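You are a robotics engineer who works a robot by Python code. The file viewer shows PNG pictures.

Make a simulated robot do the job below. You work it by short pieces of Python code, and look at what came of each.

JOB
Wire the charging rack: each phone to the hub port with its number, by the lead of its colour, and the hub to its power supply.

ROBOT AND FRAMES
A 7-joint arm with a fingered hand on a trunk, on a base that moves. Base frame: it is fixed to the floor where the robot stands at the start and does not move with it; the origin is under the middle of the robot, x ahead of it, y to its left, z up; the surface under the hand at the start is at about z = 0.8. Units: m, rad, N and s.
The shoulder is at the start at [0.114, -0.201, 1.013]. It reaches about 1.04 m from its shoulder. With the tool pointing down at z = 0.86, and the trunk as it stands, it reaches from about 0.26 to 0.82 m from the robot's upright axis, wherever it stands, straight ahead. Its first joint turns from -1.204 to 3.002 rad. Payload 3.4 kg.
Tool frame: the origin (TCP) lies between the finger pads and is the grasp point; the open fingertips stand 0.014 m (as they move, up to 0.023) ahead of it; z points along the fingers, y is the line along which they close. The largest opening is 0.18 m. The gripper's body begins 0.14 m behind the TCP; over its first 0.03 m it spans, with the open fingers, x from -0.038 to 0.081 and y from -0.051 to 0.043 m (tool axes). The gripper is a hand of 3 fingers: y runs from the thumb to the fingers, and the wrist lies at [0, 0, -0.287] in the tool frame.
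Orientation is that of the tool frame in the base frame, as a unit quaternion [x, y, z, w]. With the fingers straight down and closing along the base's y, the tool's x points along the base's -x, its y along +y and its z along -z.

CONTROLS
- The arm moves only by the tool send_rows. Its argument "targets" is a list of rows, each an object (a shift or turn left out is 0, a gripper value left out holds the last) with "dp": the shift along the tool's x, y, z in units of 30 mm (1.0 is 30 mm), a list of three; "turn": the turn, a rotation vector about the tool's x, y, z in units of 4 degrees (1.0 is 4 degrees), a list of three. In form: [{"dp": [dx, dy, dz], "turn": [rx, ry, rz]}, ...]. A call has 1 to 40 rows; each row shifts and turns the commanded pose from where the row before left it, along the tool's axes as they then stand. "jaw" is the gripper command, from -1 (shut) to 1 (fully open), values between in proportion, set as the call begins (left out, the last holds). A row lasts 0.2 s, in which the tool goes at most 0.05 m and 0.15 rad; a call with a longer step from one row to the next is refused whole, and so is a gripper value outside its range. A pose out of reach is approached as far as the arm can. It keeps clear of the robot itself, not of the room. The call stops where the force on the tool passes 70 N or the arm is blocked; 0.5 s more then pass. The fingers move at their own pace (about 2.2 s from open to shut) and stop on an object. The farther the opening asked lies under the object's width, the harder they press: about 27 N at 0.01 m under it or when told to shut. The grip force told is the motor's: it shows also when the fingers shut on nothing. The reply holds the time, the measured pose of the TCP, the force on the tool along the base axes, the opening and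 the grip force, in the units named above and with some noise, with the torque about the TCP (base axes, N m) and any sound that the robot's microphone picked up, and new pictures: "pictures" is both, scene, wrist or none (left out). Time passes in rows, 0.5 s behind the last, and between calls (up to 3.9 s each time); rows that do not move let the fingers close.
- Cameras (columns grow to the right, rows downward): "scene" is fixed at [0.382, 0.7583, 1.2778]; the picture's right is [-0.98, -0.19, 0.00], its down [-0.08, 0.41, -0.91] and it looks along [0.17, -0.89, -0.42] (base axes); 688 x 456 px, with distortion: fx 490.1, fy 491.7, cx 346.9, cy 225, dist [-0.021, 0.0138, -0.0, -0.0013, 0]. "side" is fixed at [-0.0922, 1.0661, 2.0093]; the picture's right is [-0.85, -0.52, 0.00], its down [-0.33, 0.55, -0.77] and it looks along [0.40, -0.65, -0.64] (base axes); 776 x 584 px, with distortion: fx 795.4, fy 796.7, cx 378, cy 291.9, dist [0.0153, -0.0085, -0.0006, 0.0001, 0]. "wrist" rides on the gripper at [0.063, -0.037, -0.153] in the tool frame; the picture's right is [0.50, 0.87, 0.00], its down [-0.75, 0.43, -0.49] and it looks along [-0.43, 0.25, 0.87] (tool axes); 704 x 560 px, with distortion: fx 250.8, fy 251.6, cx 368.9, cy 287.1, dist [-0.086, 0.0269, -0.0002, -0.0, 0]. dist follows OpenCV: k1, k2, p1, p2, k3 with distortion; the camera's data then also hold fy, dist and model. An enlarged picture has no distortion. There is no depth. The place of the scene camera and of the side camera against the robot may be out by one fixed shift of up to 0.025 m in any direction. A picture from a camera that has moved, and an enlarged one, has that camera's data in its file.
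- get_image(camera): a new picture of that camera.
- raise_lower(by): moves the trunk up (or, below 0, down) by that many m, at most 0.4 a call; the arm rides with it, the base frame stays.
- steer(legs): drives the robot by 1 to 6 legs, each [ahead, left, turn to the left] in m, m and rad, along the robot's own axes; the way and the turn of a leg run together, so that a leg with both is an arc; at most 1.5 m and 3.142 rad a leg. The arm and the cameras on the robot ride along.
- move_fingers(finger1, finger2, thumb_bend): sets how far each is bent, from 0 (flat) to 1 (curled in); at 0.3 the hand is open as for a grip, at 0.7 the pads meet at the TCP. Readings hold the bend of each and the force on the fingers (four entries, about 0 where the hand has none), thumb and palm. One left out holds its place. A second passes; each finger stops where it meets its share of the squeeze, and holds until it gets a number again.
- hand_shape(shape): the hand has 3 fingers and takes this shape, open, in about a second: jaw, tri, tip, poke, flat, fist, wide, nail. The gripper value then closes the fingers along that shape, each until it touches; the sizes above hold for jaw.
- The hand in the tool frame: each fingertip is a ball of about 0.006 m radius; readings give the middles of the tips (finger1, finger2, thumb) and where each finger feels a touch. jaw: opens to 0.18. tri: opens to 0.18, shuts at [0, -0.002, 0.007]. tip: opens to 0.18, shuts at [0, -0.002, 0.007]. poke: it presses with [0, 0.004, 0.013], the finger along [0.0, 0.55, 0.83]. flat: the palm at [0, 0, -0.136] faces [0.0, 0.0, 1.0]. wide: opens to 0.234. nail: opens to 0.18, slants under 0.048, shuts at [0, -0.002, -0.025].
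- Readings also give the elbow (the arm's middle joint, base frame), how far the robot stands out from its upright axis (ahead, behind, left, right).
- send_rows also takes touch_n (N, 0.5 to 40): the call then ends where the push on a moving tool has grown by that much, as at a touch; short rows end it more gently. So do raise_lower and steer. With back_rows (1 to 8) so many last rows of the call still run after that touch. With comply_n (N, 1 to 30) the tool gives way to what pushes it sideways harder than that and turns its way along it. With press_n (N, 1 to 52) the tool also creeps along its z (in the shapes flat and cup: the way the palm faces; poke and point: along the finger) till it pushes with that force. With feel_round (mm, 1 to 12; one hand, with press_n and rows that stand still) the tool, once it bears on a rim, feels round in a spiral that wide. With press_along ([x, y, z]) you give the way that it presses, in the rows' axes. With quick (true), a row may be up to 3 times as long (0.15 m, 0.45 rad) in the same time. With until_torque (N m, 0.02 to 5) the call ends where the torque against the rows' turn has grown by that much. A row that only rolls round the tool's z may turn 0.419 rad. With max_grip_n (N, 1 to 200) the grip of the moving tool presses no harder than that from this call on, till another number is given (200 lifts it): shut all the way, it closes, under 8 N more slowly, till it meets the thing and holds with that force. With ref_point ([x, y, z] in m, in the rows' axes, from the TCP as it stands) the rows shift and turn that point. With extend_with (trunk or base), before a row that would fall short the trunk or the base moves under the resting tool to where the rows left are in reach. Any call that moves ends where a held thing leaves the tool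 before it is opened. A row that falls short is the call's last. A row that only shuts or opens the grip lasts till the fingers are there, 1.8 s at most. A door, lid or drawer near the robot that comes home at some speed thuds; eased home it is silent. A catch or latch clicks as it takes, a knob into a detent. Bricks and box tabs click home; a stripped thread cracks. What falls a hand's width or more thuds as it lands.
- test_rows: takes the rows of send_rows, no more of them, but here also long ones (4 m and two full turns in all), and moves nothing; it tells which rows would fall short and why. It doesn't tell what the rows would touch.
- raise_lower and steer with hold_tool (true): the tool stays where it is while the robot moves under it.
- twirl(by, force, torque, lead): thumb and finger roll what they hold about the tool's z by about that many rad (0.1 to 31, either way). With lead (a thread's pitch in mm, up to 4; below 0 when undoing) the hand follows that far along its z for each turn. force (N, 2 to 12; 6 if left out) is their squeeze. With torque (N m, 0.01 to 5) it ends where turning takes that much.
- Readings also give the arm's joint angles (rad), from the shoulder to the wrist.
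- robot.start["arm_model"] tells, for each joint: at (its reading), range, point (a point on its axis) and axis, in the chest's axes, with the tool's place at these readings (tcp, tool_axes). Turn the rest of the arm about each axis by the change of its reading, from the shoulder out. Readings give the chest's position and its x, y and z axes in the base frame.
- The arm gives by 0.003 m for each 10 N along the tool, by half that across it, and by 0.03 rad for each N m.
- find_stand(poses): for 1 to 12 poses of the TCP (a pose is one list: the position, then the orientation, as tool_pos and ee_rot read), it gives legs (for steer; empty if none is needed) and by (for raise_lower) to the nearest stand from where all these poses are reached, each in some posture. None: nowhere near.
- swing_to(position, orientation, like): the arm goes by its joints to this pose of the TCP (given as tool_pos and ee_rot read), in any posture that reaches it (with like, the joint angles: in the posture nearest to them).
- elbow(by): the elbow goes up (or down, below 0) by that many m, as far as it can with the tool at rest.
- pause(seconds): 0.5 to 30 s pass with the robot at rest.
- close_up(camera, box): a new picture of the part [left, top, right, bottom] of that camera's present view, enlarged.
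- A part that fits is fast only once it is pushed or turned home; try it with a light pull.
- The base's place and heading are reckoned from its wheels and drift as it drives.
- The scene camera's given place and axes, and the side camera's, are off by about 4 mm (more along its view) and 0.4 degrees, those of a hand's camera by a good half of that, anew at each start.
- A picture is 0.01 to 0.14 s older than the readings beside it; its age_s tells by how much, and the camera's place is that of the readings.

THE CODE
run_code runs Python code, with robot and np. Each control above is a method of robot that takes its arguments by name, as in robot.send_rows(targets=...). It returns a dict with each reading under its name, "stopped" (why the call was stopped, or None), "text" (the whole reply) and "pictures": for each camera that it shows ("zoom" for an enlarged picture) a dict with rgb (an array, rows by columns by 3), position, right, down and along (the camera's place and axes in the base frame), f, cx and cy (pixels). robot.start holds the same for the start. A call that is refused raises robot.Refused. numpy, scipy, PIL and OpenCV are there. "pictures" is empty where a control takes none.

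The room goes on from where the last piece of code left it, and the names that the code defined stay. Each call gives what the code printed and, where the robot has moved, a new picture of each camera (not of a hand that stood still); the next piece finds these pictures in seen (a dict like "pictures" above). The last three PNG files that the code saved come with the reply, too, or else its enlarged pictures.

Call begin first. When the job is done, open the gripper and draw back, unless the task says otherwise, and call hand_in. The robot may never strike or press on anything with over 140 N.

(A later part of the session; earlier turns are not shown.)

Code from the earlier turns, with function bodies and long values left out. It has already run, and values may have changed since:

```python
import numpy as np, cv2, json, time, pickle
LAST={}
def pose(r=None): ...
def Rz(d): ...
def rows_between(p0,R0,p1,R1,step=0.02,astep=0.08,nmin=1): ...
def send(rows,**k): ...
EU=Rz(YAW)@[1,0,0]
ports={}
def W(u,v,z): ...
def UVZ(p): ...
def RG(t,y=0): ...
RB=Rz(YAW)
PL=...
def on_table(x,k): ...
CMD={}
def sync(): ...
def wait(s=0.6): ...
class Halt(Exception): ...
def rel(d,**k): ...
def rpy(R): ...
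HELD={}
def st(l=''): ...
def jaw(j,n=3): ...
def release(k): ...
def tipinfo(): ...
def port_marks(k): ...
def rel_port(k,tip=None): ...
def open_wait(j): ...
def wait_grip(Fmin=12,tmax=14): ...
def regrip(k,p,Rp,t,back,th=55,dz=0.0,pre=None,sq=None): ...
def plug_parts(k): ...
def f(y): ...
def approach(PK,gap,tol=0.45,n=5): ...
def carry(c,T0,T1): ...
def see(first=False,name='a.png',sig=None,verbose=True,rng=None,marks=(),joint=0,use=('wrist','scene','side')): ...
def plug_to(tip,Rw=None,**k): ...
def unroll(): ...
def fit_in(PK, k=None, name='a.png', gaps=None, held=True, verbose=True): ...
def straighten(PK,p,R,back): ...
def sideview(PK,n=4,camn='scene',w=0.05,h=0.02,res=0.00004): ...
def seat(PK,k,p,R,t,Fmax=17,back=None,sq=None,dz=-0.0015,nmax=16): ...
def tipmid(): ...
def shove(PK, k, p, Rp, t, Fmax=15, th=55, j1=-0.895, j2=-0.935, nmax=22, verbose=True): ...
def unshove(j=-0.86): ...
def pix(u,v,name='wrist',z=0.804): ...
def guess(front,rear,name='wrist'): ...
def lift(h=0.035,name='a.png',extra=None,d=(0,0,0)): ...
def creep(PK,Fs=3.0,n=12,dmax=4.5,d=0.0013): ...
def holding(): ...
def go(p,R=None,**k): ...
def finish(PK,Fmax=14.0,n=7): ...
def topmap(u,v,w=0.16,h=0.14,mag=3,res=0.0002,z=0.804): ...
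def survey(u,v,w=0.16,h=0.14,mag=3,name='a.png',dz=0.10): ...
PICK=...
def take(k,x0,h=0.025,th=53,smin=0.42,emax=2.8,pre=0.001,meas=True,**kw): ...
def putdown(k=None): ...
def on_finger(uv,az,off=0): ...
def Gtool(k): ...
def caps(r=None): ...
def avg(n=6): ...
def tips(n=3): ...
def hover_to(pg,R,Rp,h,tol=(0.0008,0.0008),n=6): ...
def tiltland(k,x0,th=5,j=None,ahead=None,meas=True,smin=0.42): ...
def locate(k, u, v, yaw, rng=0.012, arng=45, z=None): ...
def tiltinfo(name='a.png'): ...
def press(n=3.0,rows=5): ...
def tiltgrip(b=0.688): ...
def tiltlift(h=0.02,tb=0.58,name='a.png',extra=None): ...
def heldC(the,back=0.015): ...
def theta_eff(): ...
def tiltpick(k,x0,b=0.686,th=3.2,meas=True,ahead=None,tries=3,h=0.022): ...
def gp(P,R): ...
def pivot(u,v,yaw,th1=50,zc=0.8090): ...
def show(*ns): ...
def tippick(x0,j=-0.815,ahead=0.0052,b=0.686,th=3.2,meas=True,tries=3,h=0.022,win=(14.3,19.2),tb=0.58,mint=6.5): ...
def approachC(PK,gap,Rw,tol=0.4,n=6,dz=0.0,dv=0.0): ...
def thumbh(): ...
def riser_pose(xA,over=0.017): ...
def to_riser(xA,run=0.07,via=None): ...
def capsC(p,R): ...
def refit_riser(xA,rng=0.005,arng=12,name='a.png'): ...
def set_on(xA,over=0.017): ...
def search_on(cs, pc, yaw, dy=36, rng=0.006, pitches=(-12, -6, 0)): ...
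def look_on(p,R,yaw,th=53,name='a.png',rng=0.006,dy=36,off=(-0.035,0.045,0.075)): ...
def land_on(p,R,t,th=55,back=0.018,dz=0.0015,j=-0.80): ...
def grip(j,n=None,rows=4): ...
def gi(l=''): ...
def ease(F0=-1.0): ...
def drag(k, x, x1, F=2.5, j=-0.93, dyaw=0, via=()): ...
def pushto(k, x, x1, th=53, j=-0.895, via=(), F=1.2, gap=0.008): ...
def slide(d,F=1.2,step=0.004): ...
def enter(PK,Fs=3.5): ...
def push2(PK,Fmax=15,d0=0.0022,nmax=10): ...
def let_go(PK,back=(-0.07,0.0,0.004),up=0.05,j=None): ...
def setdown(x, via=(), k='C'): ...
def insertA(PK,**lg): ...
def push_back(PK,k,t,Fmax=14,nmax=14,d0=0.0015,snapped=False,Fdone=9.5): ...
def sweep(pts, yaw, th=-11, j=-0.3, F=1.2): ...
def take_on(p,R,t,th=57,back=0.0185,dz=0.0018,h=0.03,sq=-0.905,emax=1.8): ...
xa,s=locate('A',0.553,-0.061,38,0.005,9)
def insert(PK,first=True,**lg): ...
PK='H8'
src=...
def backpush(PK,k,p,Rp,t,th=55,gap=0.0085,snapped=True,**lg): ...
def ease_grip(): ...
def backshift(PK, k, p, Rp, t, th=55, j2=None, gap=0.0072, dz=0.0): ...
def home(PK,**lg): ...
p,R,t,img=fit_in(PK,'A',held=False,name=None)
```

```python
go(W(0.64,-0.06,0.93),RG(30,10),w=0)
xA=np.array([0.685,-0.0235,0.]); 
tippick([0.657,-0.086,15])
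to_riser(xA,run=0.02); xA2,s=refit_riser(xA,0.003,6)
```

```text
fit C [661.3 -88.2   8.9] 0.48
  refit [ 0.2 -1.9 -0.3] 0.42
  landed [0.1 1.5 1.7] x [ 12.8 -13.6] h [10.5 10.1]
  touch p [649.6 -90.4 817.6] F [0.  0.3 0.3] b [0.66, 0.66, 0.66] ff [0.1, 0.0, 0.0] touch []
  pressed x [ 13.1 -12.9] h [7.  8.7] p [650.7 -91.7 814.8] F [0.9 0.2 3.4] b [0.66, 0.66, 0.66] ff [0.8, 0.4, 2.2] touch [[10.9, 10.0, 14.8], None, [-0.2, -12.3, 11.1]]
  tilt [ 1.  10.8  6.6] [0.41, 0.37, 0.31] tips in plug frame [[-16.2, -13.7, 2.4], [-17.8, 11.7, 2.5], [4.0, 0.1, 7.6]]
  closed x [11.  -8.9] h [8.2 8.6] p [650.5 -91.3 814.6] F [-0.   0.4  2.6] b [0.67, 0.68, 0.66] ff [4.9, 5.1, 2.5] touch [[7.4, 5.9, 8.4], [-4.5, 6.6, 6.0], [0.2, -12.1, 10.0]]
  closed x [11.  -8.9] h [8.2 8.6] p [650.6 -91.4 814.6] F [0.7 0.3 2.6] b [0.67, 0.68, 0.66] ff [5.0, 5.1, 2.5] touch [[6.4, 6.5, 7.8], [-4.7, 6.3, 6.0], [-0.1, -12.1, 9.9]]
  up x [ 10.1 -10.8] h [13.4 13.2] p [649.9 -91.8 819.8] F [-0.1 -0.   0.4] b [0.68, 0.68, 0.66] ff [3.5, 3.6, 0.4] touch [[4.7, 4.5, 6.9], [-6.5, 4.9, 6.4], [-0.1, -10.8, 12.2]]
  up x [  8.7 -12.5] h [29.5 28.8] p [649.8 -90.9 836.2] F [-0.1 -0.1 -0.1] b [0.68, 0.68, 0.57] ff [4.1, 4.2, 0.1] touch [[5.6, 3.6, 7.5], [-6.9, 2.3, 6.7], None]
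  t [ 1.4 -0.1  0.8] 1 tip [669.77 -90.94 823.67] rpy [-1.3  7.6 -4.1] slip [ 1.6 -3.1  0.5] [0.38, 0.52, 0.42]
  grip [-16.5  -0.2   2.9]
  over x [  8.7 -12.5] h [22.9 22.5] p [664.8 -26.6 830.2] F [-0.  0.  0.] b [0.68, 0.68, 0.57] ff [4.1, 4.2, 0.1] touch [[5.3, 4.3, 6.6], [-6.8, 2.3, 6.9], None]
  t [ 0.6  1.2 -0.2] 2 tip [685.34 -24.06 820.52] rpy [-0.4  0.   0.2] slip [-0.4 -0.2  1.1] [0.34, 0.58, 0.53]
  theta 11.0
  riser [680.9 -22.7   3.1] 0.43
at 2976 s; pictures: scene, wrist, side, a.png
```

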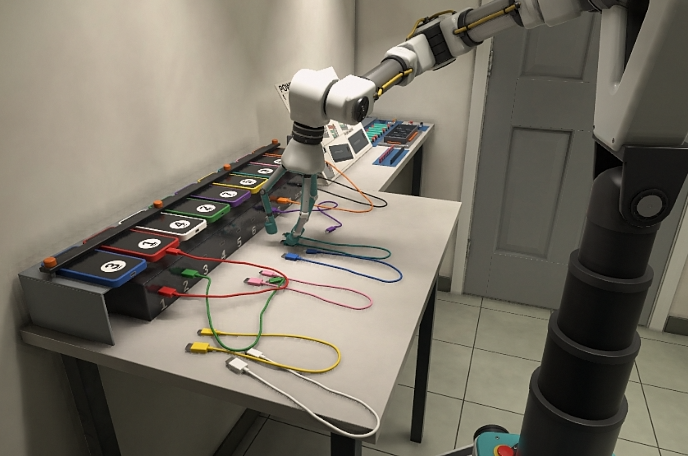

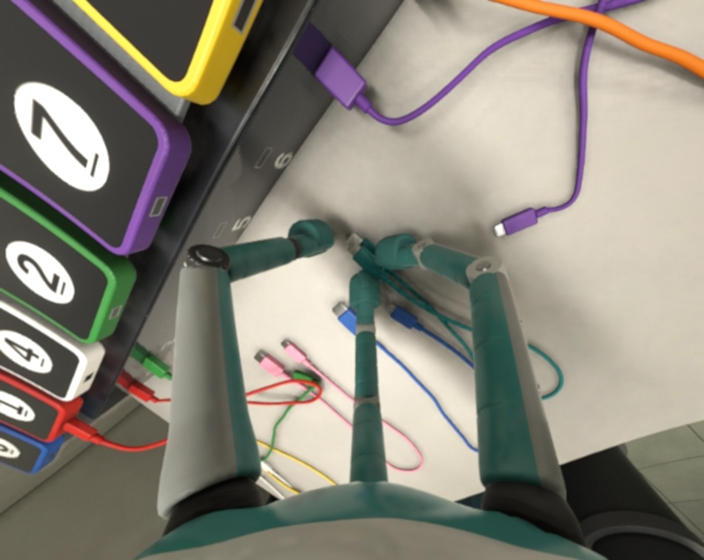

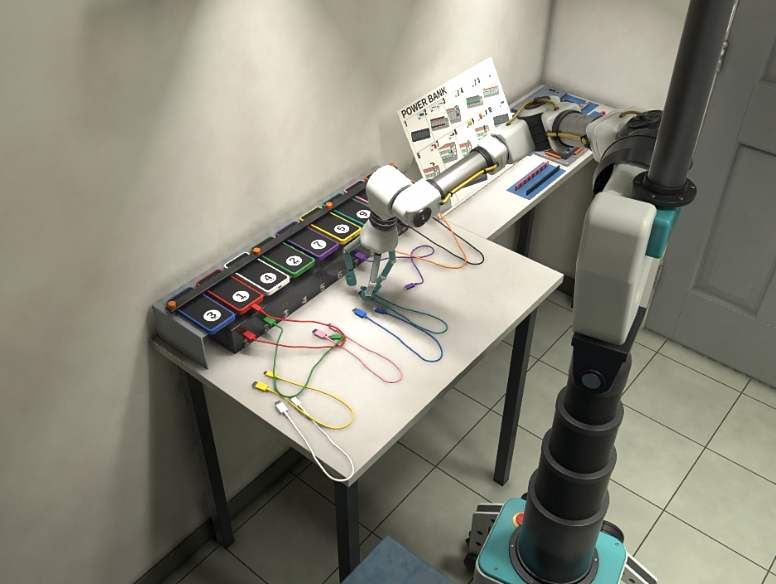

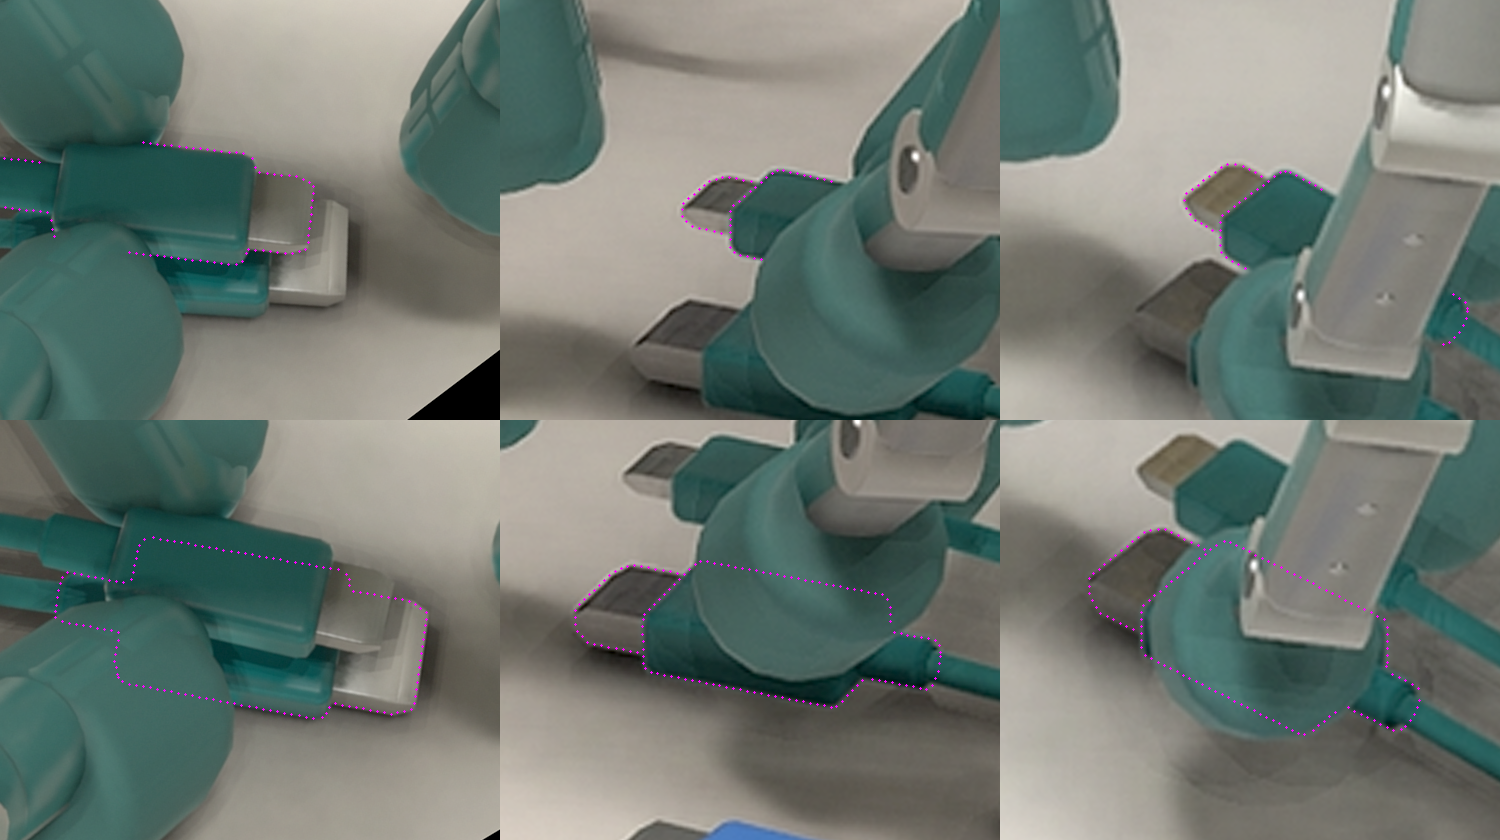

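```python
src='''
def rest_on(xA2,over=0.0145):
    p,R=set_on(xA2,over)
    p,R,t,img=look_on(p,R,xA2[2])
    pa,Ra=on_table(xA2,'A'); print('  C front in A frame',np.round(Ra.T@(p-pa)*1000,1),'pinch',np.round(Ra.T@(p-0.018*R[:,0]-pa)*1000,1))
    return p,R,t
'''
open('/workdir/lib45.py','a').write(src); exec(src)
p,R,t=rest_on(xA2)
```

```text
set [-1.5  2.2 -0.1] stopped in row 6: the force on the tool changed by as much as was asked; the commanded pose now lies on the row's line, as far along as the tool got
  down x [ 8.  -9.8] h [12.3 12.8] p [656.1 -24.5 820.1] F [-0.   0.1  0.1] b [0.68, 0.68, 0.57] ff [2.5, 2.5, 0.1] touch [[4.0, 4.8, 6.9], [-8.1, 3.1, 7.1], None]
  open x [ 16.3 -16.4] h [11.3 12.1] p [656.2 -24.5 820.1] F [0.1 0.2 0.3] b [0.65, 0.65, 0.57] ff [0.0, 0.0, 0.0] touch []
  on riser [671.3 -19.5 811.5] [-2.6 -3.5 15. ] [0.37, 0.57, 0.63] t [0.7 0.8 1.6] 4
  C front in A frame [-9.5  3.8  8.2] pinch [-27.    0.1   7.1]
at 2990 s; pictures: scene, wrist, side, a.png
```

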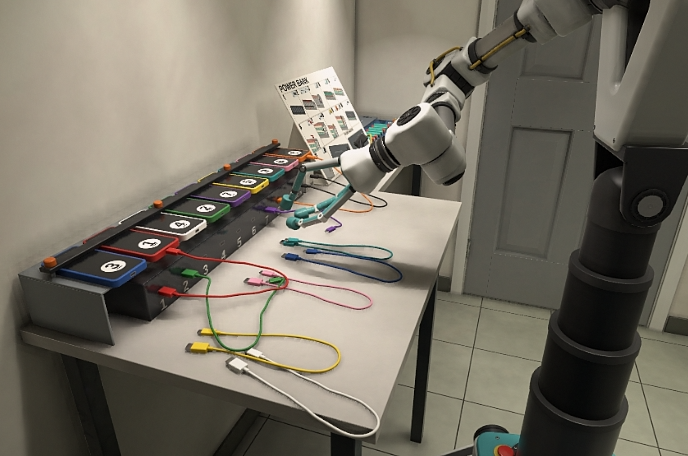

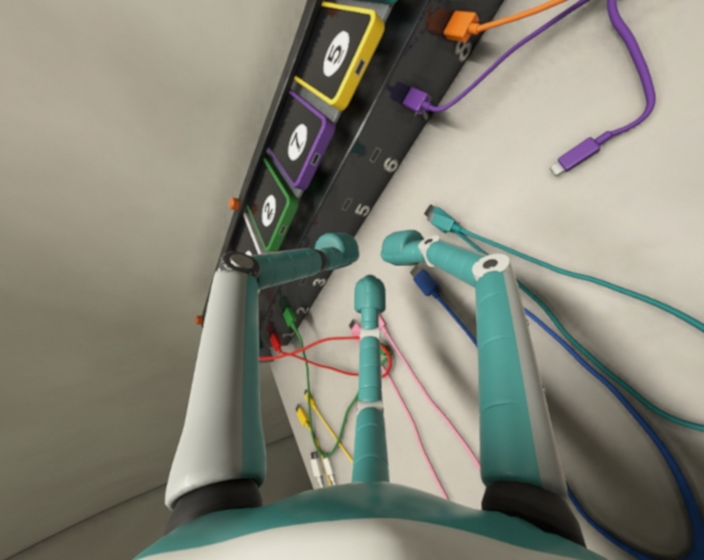

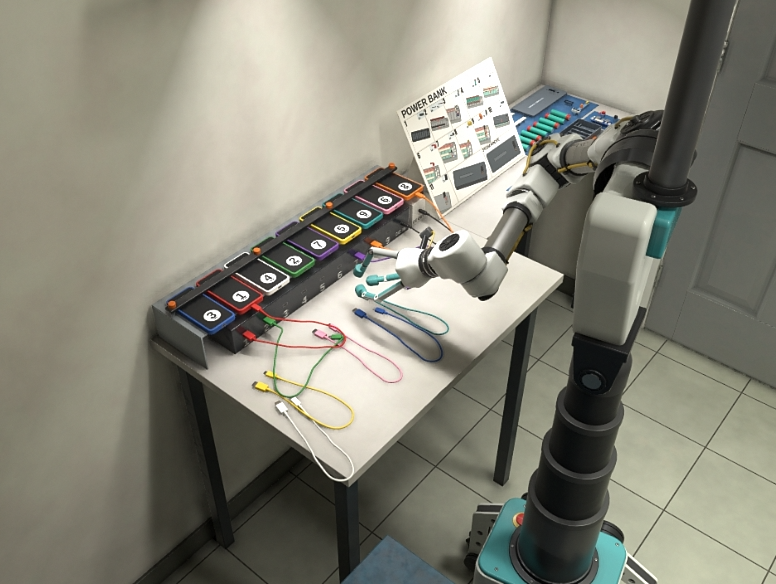

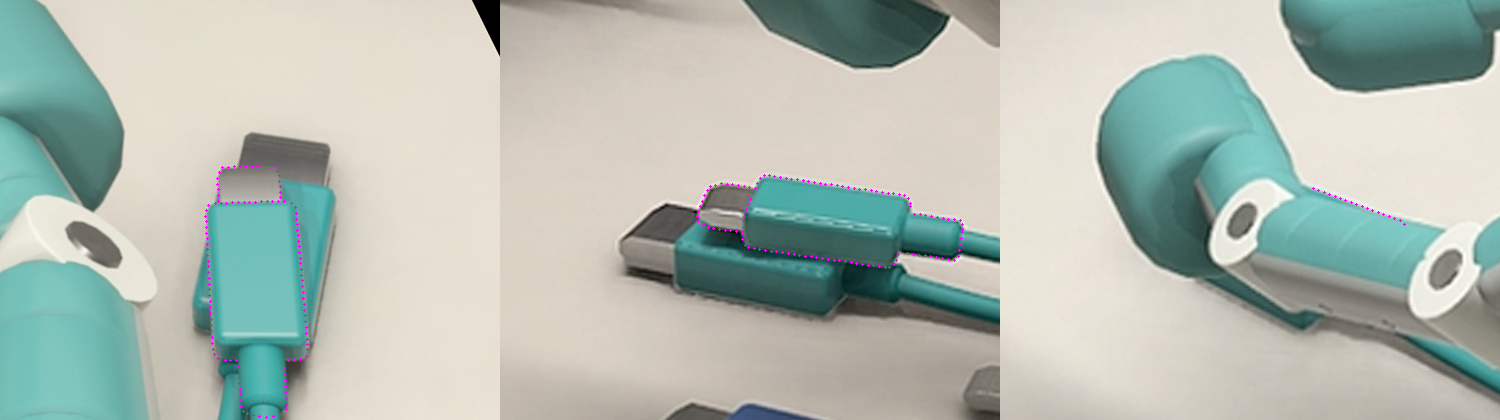

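```python
take_on(p,R,t,back=0.018)
PK='teal'
plug_to(W(0.68,-0.06,0.92),RB@Rz(5),step=0.012,w=0)
plug_to(W(0.70,-0.16,0.915),step=0.012,w=0)
plug_to(ports[PK]-0.04*EU,step=0.008)
see(True,marks=[port_marks(PK)],sig=(2,2,2,3,6,5),rng=0.003); print(theta_eff(),thumbh()); gi()
```

```text
landed [0. 0. 1.] x [ 14.1 -12.8] h [11.2 12. ] None
  touch p [651.4 -25.1 822. ] F [ 0.1 -0.1 -0.1] b [0.66, 0.66, 0.65] ff [0.1, 0.1, 0.0] touch []
  closed tips [[11.4, 6.3, 7.3], [-11.1, 5.9, 6.7], [0.3, -12.1, 7.3]] ff [2.5, 2.5, 0.0] w 0.0111 gf 0.1 F [ 0.1  0.  -0.8] touch [[5.2, 6.2, 6.6], [-6.4, 5.4, 6.6], None]
  grip [5.1, 5.1] after 3 s
  lifted p [649.8 -24.9 850.7] F [-0.1 -0.5 -0.1] b [0.68, 0.68, 0.69] ff [8.1, 8.2, 0.1] touch [[5.8, 5.3, 6.3], [-5.9, 5.3, 7.6], None]
  t [0.4 0.3 0.6] 4 tip [678.46 -15.91 842.79] rpy [ 1.3 -6.  16.5] slip [2.4 1.1 0.4] [0.5, 0.57, 0.55]
  grip in plug frame [-19.8  -0.5   2.8]
  held tips [[9.5, 4.7, 7.3], [-10.7, 6.5, 7.1], [0.2, -11.1, 7.6]] ff [8.5, 8.6, 0.1] w 0.0079 gf 0.1 F [ 0.3 -0.2  0.1] touch [[6.1, 5.8, 7.5], [-5.8, 5.2, 6.5], None]
  theta 51.2
  t [0.3 0.2 1.6] 4 tip [ 718.6  -162.97  898.33] rpy [-0.1 -1.6 -0.9] slip [ 0.  -0.7 -0. ] [0.55, 0.41, 0.37]
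49.72900373839652 [-49.5  -0.1  11.4]
 tips [[9.5, 4.7, 7.3], [-9.2, 5.1, 6.9], [0.2, -11.1, 7.6]] ff [11.3, 11.2, 0.1] w 0.0078 gf 0.1 F [-0.   0.4 -0. ] touch [[6.0, 4.4, 7.2], [-7.0, 5.4, 7.5], None]
at 3019 s; pictures: scene, wrist, side, a.png
```

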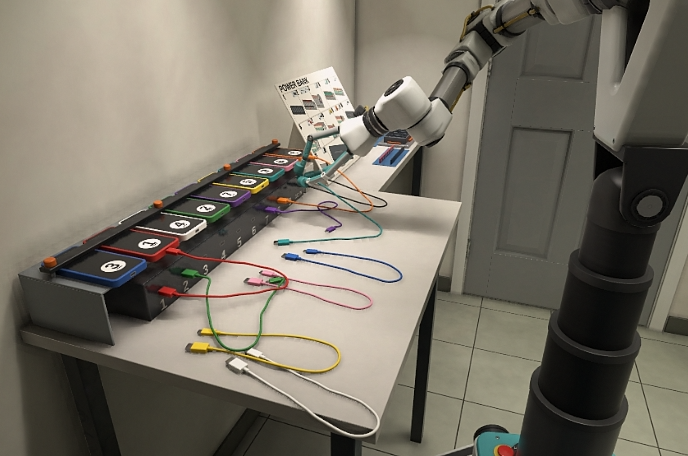

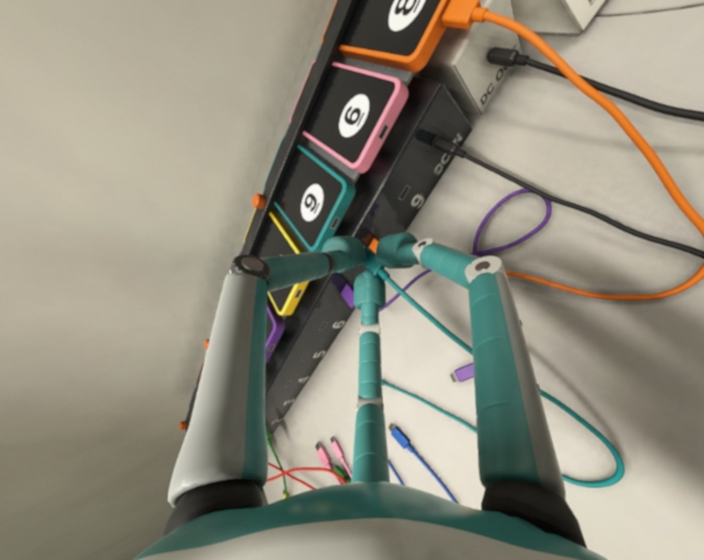

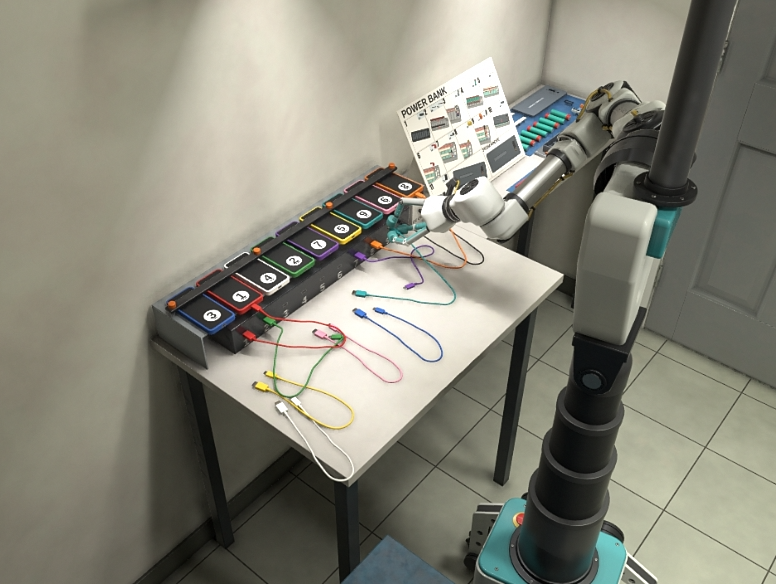

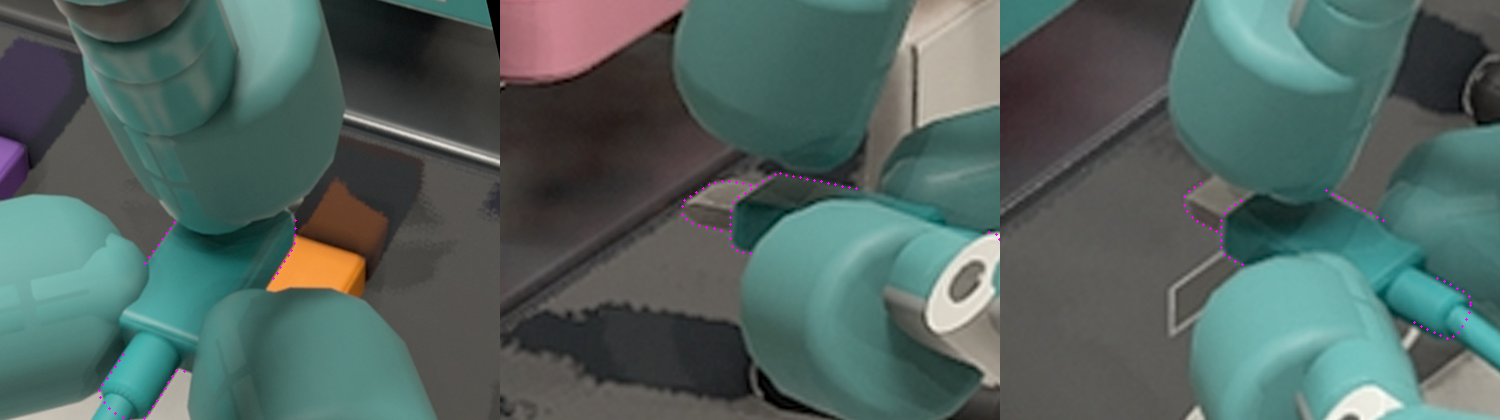

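```python
src='''
def home(PK,**lg):
    k=HELD['k']; sn=push2(PK,Fmax=15 if k=='A' else 14); p,R,t,img=fit_in(PK); g=rel_port(PK,p)[0]
    if g<-PL[k]['sl']+3.3: raise Halt('too shallow to let go')
    if k=='C' and g>-0.2 and sn:
        ease_grip(); open_wait(-0.79); return let_go(PK,**lg)
    if not sn and g<-1.5: p=p-0.0012*R[:,0]
    if g>-1.5: R=RB; p=ports[PK]+min(g,0)/1000*EU
    backshift(PK,k,p,R,t); sn=push_back(PK,k,t,snapped=sn or g>-1.5,Fdone=9.5 if k=='A' else 8); lg['j']=-0.80
    return let_go(PK,**lg)
'''
open('/workdir/lib45.py','a').write(src); exec(src)
insert(PK,first=False,back=(-0.04,0.02,0.03),up=0.02);
```

```text
t [0.5 0.6 0.3] 4 tip [ 745.59 -163.75  898.03] rpy [-0.8  0.   0.1] slip [-0.5 -0.   1.6] [0.51, 0.39, 0.42]
  approach [-3.9  -0.98  0.26] tries 3
  t [-0.5  0.4  0.1] 4 tip [ 754.01 -163.11  897.41] rpy [-0.3 -0.2 -0. ] slip [0.6 0.8 0. ] [0.4, 0.31, 0.39]
  before [-4.25 -0.31  0.11]
  creep [(-2.6, -0.6, -1.2, -0.2), (-1.4, 0.0, -0.6, 0.0), (-1.8, 1.1, -0.5, -0.2), (-0.5, 1.5, 0.6, 0.1), (1.0, -1.8, -0.8, 0.3), (1.0, -1.7, -0.8, -0.0), (3.1, -0.2, -0.2, 0.3), (5.0, 0.1, -0.5, 0.1)]
  crept p [ 735.5 -163.9  907.2] F [ 0.1 -0.2 -0.2] b [0.73, 0.73, 0.68] ff [0.0, 0.1, 0.0] touch []
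  in teal front [-5.51 -0.72  0.06] rpy [ 0.2 -0.   7.6] [0.03, 0.16, 0.41] t [0.9 0.4 0.8]
Traceback (most recent call last):
  File "code233", line 13, in <module>
    insert(PK,first=False,back=(-0.04,0.02,0.03),up=0.02);
    ~~~~~~^^^^^^^^^^^^^^^^^^^^^^^^^^^^^^^^^^^^^^^^^^^^^^^
Halt: not entered well
at 3036 s; pictures: scene, wrist, side, a.png
```

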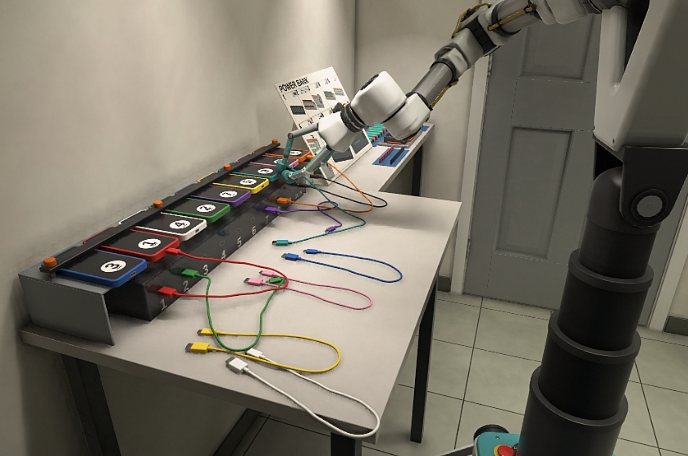

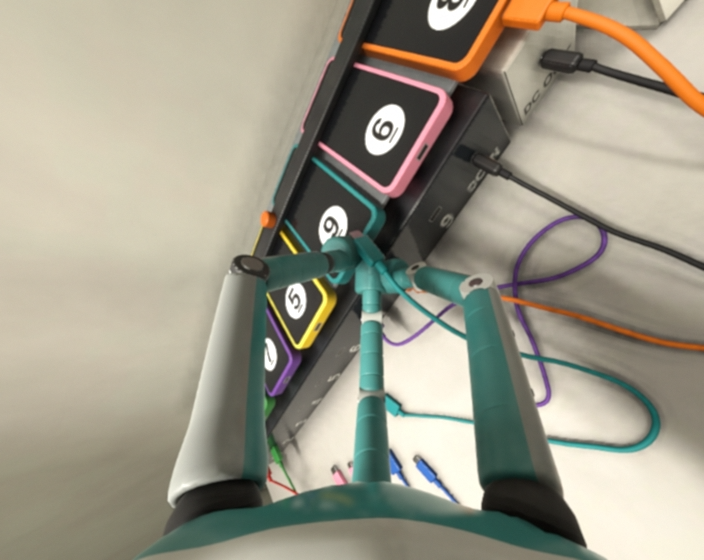

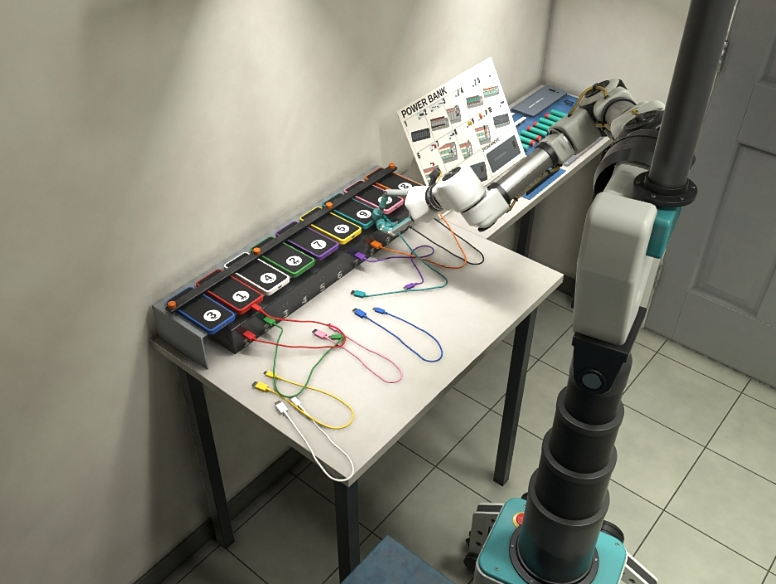

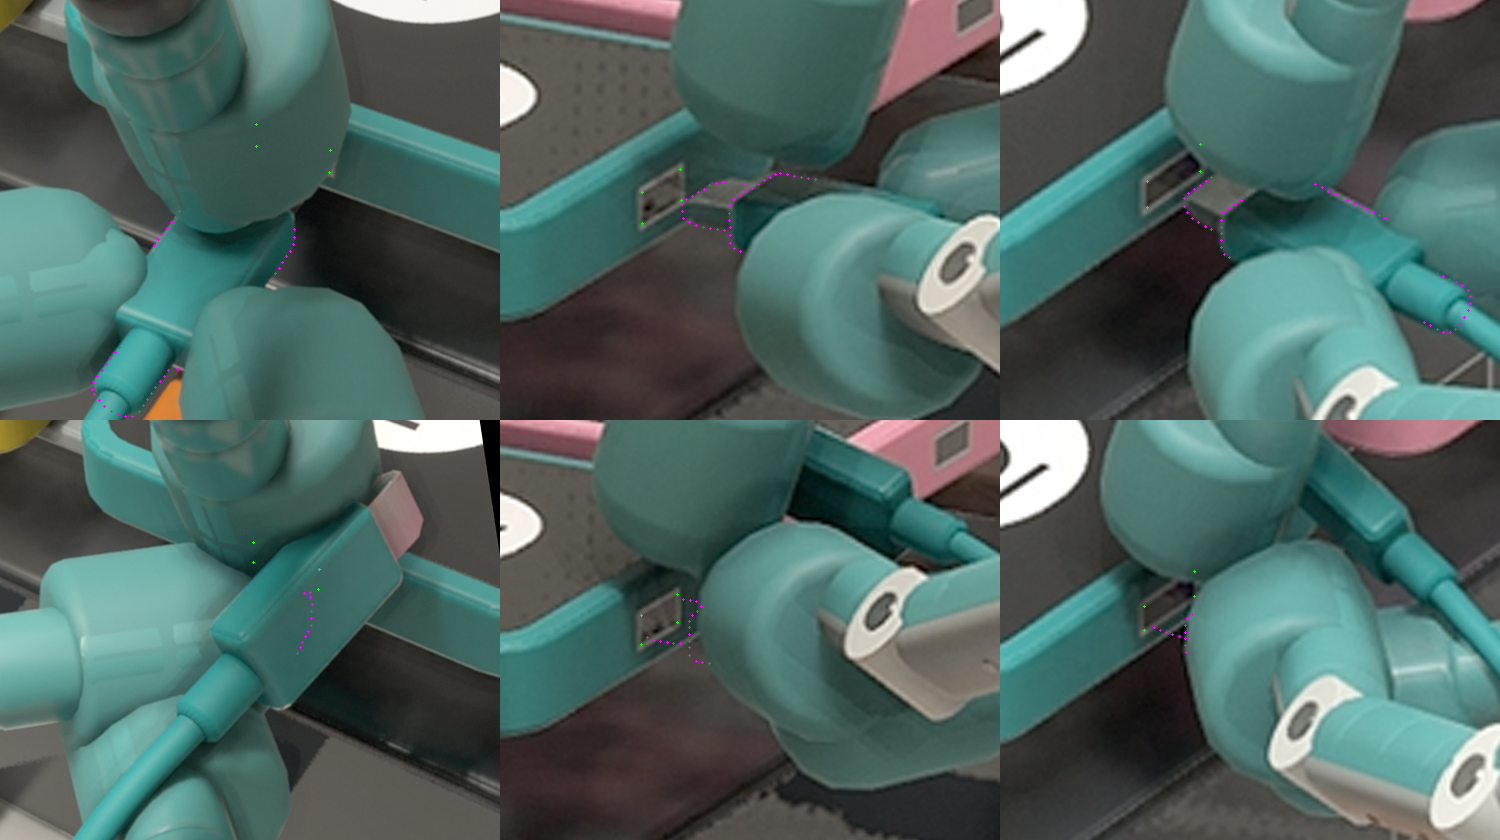

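```python
import glob
HELD.clear(); sync()
print(CMD)
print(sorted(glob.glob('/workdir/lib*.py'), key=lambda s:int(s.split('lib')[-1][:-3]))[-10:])
import re
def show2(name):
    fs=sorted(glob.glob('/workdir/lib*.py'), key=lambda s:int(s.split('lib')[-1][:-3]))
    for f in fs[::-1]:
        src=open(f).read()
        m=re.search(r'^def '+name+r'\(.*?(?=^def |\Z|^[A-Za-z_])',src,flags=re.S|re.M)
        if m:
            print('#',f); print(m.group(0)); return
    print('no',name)
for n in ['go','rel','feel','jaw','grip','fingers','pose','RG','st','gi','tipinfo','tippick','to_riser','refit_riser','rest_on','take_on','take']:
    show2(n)
from PIL import Image
r=robot.get_image(camera='wrist')
Image.fromarray(r['pictures']['wrist']['rgb']).save('w.png')
```

```text
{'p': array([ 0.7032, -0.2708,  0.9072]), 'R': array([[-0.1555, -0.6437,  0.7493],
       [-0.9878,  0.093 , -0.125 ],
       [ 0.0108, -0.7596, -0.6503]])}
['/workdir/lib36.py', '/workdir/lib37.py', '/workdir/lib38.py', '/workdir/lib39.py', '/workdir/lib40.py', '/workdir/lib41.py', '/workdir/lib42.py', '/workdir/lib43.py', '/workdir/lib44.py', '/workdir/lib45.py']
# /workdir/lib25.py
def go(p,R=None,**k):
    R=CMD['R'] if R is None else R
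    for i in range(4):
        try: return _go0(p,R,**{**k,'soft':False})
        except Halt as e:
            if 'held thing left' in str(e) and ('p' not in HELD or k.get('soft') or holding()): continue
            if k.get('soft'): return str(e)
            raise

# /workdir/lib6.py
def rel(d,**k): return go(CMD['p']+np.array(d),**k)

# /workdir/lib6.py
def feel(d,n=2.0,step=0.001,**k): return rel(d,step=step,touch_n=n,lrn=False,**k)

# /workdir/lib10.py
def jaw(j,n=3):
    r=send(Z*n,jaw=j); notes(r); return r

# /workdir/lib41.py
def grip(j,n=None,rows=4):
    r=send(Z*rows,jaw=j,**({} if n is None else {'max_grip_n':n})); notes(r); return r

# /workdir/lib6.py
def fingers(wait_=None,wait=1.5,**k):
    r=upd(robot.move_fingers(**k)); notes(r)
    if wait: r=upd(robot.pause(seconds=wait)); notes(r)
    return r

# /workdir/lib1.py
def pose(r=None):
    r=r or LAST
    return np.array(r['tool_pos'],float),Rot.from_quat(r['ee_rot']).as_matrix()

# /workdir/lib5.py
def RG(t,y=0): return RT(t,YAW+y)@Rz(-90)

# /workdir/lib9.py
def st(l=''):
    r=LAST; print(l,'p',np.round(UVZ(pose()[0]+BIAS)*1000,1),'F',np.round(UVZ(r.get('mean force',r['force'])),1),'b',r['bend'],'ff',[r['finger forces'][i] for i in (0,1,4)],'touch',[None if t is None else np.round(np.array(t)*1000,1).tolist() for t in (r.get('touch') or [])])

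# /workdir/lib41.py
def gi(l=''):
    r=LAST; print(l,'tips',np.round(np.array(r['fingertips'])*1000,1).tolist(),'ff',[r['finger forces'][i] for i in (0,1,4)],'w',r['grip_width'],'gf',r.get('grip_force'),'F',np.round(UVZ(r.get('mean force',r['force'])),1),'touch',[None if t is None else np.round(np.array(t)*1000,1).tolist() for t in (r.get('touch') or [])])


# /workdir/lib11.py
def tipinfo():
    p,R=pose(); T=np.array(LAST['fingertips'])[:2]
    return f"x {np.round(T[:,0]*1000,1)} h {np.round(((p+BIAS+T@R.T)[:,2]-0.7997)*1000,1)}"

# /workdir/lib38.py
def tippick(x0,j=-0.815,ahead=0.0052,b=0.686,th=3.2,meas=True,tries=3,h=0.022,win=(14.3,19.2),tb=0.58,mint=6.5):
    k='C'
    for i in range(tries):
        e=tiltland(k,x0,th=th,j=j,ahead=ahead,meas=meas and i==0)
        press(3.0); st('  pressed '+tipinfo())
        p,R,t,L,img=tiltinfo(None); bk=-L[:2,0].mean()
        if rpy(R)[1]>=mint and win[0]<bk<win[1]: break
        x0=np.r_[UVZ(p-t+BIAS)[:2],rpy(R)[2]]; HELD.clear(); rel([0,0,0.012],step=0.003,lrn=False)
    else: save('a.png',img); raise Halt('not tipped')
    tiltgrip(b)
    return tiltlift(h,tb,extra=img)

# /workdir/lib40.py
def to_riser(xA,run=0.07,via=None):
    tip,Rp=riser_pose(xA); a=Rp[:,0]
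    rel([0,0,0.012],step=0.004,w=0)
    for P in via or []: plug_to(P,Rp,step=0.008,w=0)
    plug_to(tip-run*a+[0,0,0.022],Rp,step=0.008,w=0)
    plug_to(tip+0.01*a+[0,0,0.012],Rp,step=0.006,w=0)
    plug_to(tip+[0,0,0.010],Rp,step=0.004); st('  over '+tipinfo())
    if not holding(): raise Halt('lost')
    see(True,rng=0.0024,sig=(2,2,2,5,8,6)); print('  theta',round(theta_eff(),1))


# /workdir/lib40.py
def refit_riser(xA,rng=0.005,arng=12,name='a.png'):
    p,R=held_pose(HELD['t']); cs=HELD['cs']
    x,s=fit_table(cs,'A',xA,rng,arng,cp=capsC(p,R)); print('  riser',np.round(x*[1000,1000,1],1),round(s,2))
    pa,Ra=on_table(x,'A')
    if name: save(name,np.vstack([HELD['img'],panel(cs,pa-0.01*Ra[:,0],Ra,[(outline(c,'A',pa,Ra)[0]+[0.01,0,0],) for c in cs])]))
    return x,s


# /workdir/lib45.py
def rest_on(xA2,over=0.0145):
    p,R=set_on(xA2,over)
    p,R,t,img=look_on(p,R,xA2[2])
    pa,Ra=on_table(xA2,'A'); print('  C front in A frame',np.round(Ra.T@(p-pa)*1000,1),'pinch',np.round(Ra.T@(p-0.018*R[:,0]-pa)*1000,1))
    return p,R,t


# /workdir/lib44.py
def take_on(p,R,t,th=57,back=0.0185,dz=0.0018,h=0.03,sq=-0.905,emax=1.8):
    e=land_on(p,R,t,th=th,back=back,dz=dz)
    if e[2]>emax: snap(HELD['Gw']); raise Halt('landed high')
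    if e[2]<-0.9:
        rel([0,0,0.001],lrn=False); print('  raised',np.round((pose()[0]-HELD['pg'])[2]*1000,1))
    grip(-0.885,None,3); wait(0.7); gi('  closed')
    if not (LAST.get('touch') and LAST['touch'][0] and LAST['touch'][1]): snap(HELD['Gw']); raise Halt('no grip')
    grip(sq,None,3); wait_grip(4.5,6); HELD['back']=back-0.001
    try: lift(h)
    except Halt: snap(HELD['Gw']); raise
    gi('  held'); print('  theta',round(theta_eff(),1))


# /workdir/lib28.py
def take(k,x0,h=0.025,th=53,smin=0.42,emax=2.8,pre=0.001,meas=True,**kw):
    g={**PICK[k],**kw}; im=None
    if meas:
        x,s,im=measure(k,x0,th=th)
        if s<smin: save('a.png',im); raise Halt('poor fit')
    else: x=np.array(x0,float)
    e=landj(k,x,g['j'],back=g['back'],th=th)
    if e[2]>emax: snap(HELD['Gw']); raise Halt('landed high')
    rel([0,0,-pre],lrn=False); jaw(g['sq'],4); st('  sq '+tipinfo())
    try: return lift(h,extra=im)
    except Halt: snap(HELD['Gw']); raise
at 3040 s; pictures: w.png
```

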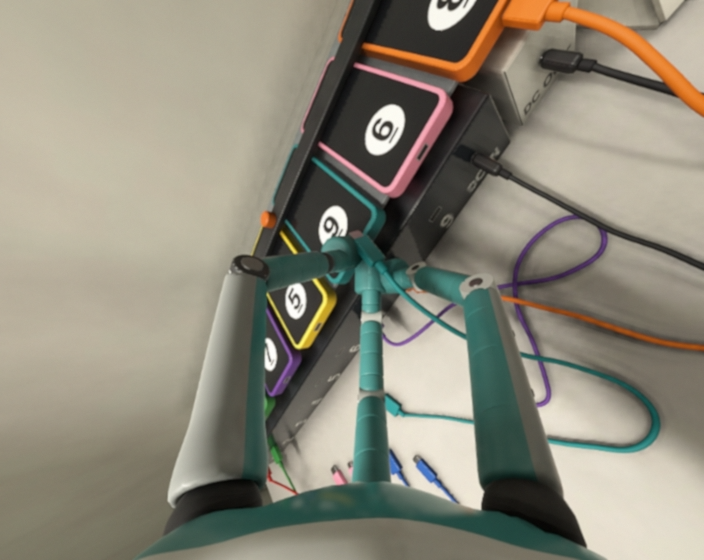

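```python
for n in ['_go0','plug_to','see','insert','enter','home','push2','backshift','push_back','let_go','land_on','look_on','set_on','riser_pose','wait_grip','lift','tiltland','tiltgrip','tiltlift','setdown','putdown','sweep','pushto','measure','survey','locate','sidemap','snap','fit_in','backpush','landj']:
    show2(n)
print(PICK)
Image.fromarray(r['pictures']['wrist']['rgb']).resize((352,280)).save('w.png')
```

```text
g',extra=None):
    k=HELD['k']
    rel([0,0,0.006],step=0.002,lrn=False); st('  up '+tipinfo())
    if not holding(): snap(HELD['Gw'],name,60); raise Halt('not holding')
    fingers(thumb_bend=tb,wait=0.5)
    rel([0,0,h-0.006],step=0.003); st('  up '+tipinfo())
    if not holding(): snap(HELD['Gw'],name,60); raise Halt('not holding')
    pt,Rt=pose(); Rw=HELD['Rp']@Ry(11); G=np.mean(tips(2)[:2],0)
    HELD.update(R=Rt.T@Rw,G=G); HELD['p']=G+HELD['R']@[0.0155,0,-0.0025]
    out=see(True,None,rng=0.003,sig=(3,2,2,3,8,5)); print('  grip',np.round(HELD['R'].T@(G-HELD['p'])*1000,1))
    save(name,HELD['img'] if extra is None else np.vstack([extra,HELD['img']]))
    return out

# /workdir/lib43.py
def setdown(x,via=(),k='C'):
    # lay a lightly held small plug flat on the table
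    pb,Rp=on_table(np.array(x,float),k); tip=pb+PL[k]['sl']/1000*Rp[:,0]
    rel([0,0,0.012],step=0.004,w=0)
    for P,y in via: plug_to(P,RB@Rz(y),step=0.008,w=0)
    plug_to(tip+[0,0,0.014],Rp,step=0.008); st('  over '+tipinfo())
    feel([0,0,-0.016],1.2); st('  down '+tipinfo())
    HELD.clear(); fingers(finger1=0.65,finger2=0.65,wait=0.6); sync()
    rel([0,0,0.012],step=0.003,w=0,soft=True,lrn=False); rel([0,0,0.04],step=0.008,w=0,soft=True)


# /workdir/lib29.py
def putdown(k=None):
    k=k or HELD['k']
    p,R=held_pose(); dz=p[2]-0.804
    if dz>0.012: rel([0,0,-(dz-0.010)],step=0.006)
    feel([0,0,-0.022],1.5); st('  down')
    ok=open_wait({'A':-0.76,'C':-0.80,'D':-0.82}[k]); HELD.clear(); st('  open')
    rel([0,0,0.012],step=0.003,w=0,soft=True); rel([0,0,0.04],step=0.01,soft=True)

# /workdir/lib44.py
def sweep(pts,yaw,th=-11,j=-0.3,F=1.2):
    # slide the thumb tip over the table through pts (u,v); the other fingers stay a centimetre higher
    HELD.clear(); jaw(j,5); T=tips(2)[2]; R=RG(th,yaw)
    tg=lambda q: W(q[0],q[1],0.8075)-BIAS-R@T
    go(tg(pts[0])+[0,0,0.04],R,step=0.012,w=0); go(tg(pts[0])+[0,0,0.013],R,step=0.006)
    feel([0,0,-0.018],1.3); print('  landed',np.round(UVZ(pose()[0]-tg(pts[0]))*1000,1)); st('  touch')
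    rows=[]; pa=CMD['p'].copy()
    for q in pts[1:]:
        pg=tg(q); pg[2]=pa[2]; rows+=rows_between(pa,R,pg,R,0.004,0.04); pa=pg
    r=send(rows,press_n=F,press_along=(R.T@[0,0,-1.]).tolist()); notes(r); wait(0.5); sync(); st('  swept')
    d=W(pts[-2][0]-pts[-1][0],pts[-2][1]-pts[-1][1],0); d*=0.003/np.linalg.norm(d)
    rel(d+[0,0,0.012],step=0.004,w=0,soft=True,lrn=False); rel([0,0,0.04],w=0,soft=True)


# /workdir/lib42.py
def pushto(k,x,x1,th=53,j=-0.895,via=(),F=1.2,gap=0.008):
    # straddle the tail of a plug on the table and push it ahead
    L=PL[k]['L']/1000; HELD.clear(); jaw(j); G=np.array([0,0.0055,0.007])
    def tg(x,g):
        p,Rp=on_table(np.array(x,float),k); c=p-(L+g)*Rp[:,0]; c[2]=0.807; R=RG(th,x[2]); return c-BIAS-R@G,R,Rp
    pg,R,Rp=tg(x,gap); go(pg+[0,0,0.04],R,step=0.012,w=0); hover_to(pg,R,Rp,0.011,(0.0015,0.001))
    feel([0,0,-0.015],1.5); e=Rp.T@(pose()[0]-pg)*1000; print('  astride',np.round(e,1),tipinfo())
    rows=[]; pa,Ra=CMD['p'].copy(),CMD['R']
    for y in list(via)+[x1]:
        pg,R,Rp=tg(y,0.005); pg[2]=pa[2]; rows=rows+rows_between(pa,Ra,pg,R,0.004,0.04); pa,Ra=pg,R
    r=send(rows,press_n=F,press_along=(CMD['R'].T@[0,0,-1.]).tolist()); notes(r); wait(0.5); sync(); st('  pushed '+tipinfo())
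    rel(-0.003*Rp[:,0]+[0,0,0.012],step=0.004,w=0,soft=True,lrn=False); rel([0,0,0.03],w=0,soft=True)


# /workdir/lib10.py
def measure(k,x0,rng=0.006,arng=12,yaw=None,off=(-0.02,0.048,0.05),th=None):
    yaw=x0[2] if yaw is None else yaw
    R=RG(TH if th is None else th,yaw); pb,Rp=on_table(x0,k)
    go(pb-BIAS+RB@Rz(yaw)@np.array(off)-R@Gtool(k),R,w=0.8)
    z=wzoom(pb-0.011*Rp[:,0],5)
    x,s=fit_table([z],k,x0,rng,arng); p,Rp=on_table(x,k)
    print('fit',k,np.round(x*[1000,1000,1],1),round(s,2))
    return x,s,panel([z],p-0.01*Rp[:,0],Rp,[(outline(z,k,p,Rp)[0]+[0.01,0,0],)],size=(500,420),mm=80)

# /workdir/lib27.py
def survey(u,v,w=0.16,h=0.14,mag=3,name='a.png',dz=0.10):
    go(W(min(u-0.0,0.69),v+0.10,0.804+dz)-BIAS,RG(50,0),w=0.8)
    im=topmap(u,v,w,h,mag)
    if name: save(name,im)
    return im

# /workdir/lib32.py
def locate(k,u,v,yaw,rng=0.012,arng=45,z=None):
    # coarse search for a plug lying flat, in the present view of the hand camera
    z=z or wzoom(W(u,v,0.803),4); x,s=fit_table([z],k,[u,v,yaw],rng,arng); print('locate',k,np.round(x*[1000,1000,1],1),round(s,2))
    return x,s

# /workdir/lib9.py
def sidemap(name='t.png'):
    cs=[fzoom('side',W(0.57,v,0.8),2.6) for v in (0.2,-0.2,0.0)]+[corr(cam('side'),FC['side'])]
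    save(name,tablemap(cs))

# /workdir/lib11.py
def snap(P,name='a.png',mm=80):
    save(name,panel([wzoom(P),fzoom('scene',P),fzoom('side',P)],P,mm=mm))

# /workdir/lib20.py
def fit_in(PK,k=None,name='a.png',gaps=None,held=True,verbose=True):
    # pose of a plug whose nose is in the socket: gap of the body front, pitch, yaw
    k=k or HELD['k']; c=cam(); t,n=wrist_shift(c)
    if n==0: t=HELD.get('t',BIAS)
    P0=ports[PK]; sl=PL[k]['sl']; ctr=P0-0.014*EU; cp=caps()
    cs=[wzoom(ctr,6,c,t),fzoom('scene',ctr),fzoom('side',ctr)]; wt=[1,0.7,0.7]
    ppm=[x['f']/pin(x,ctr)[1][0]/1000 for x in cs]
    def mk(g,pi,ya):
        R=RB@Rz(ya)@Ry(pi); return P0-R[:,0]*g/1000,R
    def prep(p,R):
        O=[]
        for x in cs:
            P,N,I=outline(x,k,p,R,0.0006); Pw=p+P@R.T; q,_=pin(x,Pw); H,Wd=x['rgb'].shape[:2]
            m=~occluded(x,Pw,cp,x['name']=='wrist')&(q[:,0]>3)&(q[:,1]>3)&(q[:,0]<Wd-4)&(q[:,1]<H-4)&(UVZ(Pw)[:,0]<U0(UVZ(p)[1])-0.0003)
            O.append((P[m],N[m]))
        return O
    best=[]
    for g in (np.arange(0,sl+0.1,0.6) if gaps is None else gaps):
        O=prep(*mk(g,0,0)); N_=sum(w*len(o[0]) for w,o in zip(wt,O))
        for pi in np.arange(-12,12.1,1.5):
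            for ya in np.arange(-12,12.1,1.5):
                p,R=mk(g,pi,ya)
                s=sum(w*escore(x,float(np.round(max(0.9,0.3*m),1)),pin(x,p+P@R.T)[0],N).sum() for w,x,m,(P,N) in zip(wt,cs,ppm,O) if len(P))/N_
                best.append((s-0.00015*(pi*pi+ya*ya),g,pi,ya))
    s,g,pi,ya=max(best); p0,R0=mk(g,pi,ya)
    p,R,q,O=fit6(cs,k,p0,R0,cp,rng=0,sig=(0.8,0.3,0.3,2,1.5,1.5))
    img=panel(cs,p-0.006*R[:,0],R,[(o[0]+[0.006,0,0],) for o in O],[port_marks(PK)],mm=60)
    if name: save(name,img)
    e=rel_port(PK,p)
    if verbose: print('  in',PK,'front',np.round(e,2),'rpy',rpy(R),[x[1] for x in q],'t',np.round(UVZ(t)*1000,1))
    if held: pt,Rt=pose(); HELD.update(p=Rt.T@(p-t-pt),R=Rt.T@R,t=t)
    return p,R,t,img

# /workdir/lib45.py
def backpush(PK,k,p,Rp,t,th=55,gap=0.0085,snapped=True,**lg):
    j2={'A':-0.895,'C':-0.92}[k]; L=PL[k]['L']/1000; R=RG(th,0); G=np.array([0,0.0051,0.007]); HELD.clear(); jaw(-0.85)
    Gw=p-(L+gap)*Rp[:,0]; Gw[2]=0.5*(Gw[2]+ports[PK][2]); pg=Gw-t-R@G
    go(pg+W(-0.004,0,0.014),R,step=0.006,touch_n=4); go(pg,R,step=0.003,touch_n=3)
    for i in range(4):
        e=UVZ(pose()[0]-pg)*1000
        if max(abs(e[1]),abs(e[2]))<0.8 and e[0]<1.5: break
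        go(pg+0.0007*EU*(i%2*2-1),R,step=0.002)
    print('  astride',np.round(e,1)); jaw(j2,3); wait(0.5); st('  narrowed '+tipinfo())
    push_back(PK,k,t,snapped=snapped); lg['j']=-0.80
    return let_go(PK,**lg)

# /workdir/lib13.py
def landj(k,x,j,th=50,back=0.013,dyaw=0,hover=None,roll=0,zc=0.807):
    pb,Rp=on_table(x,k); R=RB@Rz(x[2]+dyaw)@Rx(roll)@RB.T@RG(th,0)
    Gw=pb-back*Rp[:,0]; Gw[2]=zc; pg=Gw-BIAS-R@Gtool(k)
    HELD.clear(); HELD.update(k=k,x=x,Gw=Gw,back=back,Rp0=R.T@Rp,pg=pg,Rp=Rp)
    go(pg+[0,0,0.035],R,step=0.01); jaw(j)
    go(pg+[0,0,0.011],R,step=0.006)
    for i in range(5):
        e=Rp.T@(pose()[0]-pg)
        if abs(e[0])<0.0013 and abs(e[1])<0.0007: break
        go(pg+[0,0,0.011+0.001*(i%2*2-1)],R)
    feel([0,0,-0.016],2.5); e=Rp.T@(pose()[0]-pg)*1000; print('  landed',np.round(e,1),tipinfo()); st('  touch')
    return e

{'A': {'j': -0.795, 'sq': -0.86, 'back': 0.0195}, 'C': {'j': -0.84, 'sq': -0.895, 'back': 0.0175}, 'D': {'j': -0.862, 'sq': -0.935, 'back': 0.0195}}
at 3040 s; pictures: w.png
```

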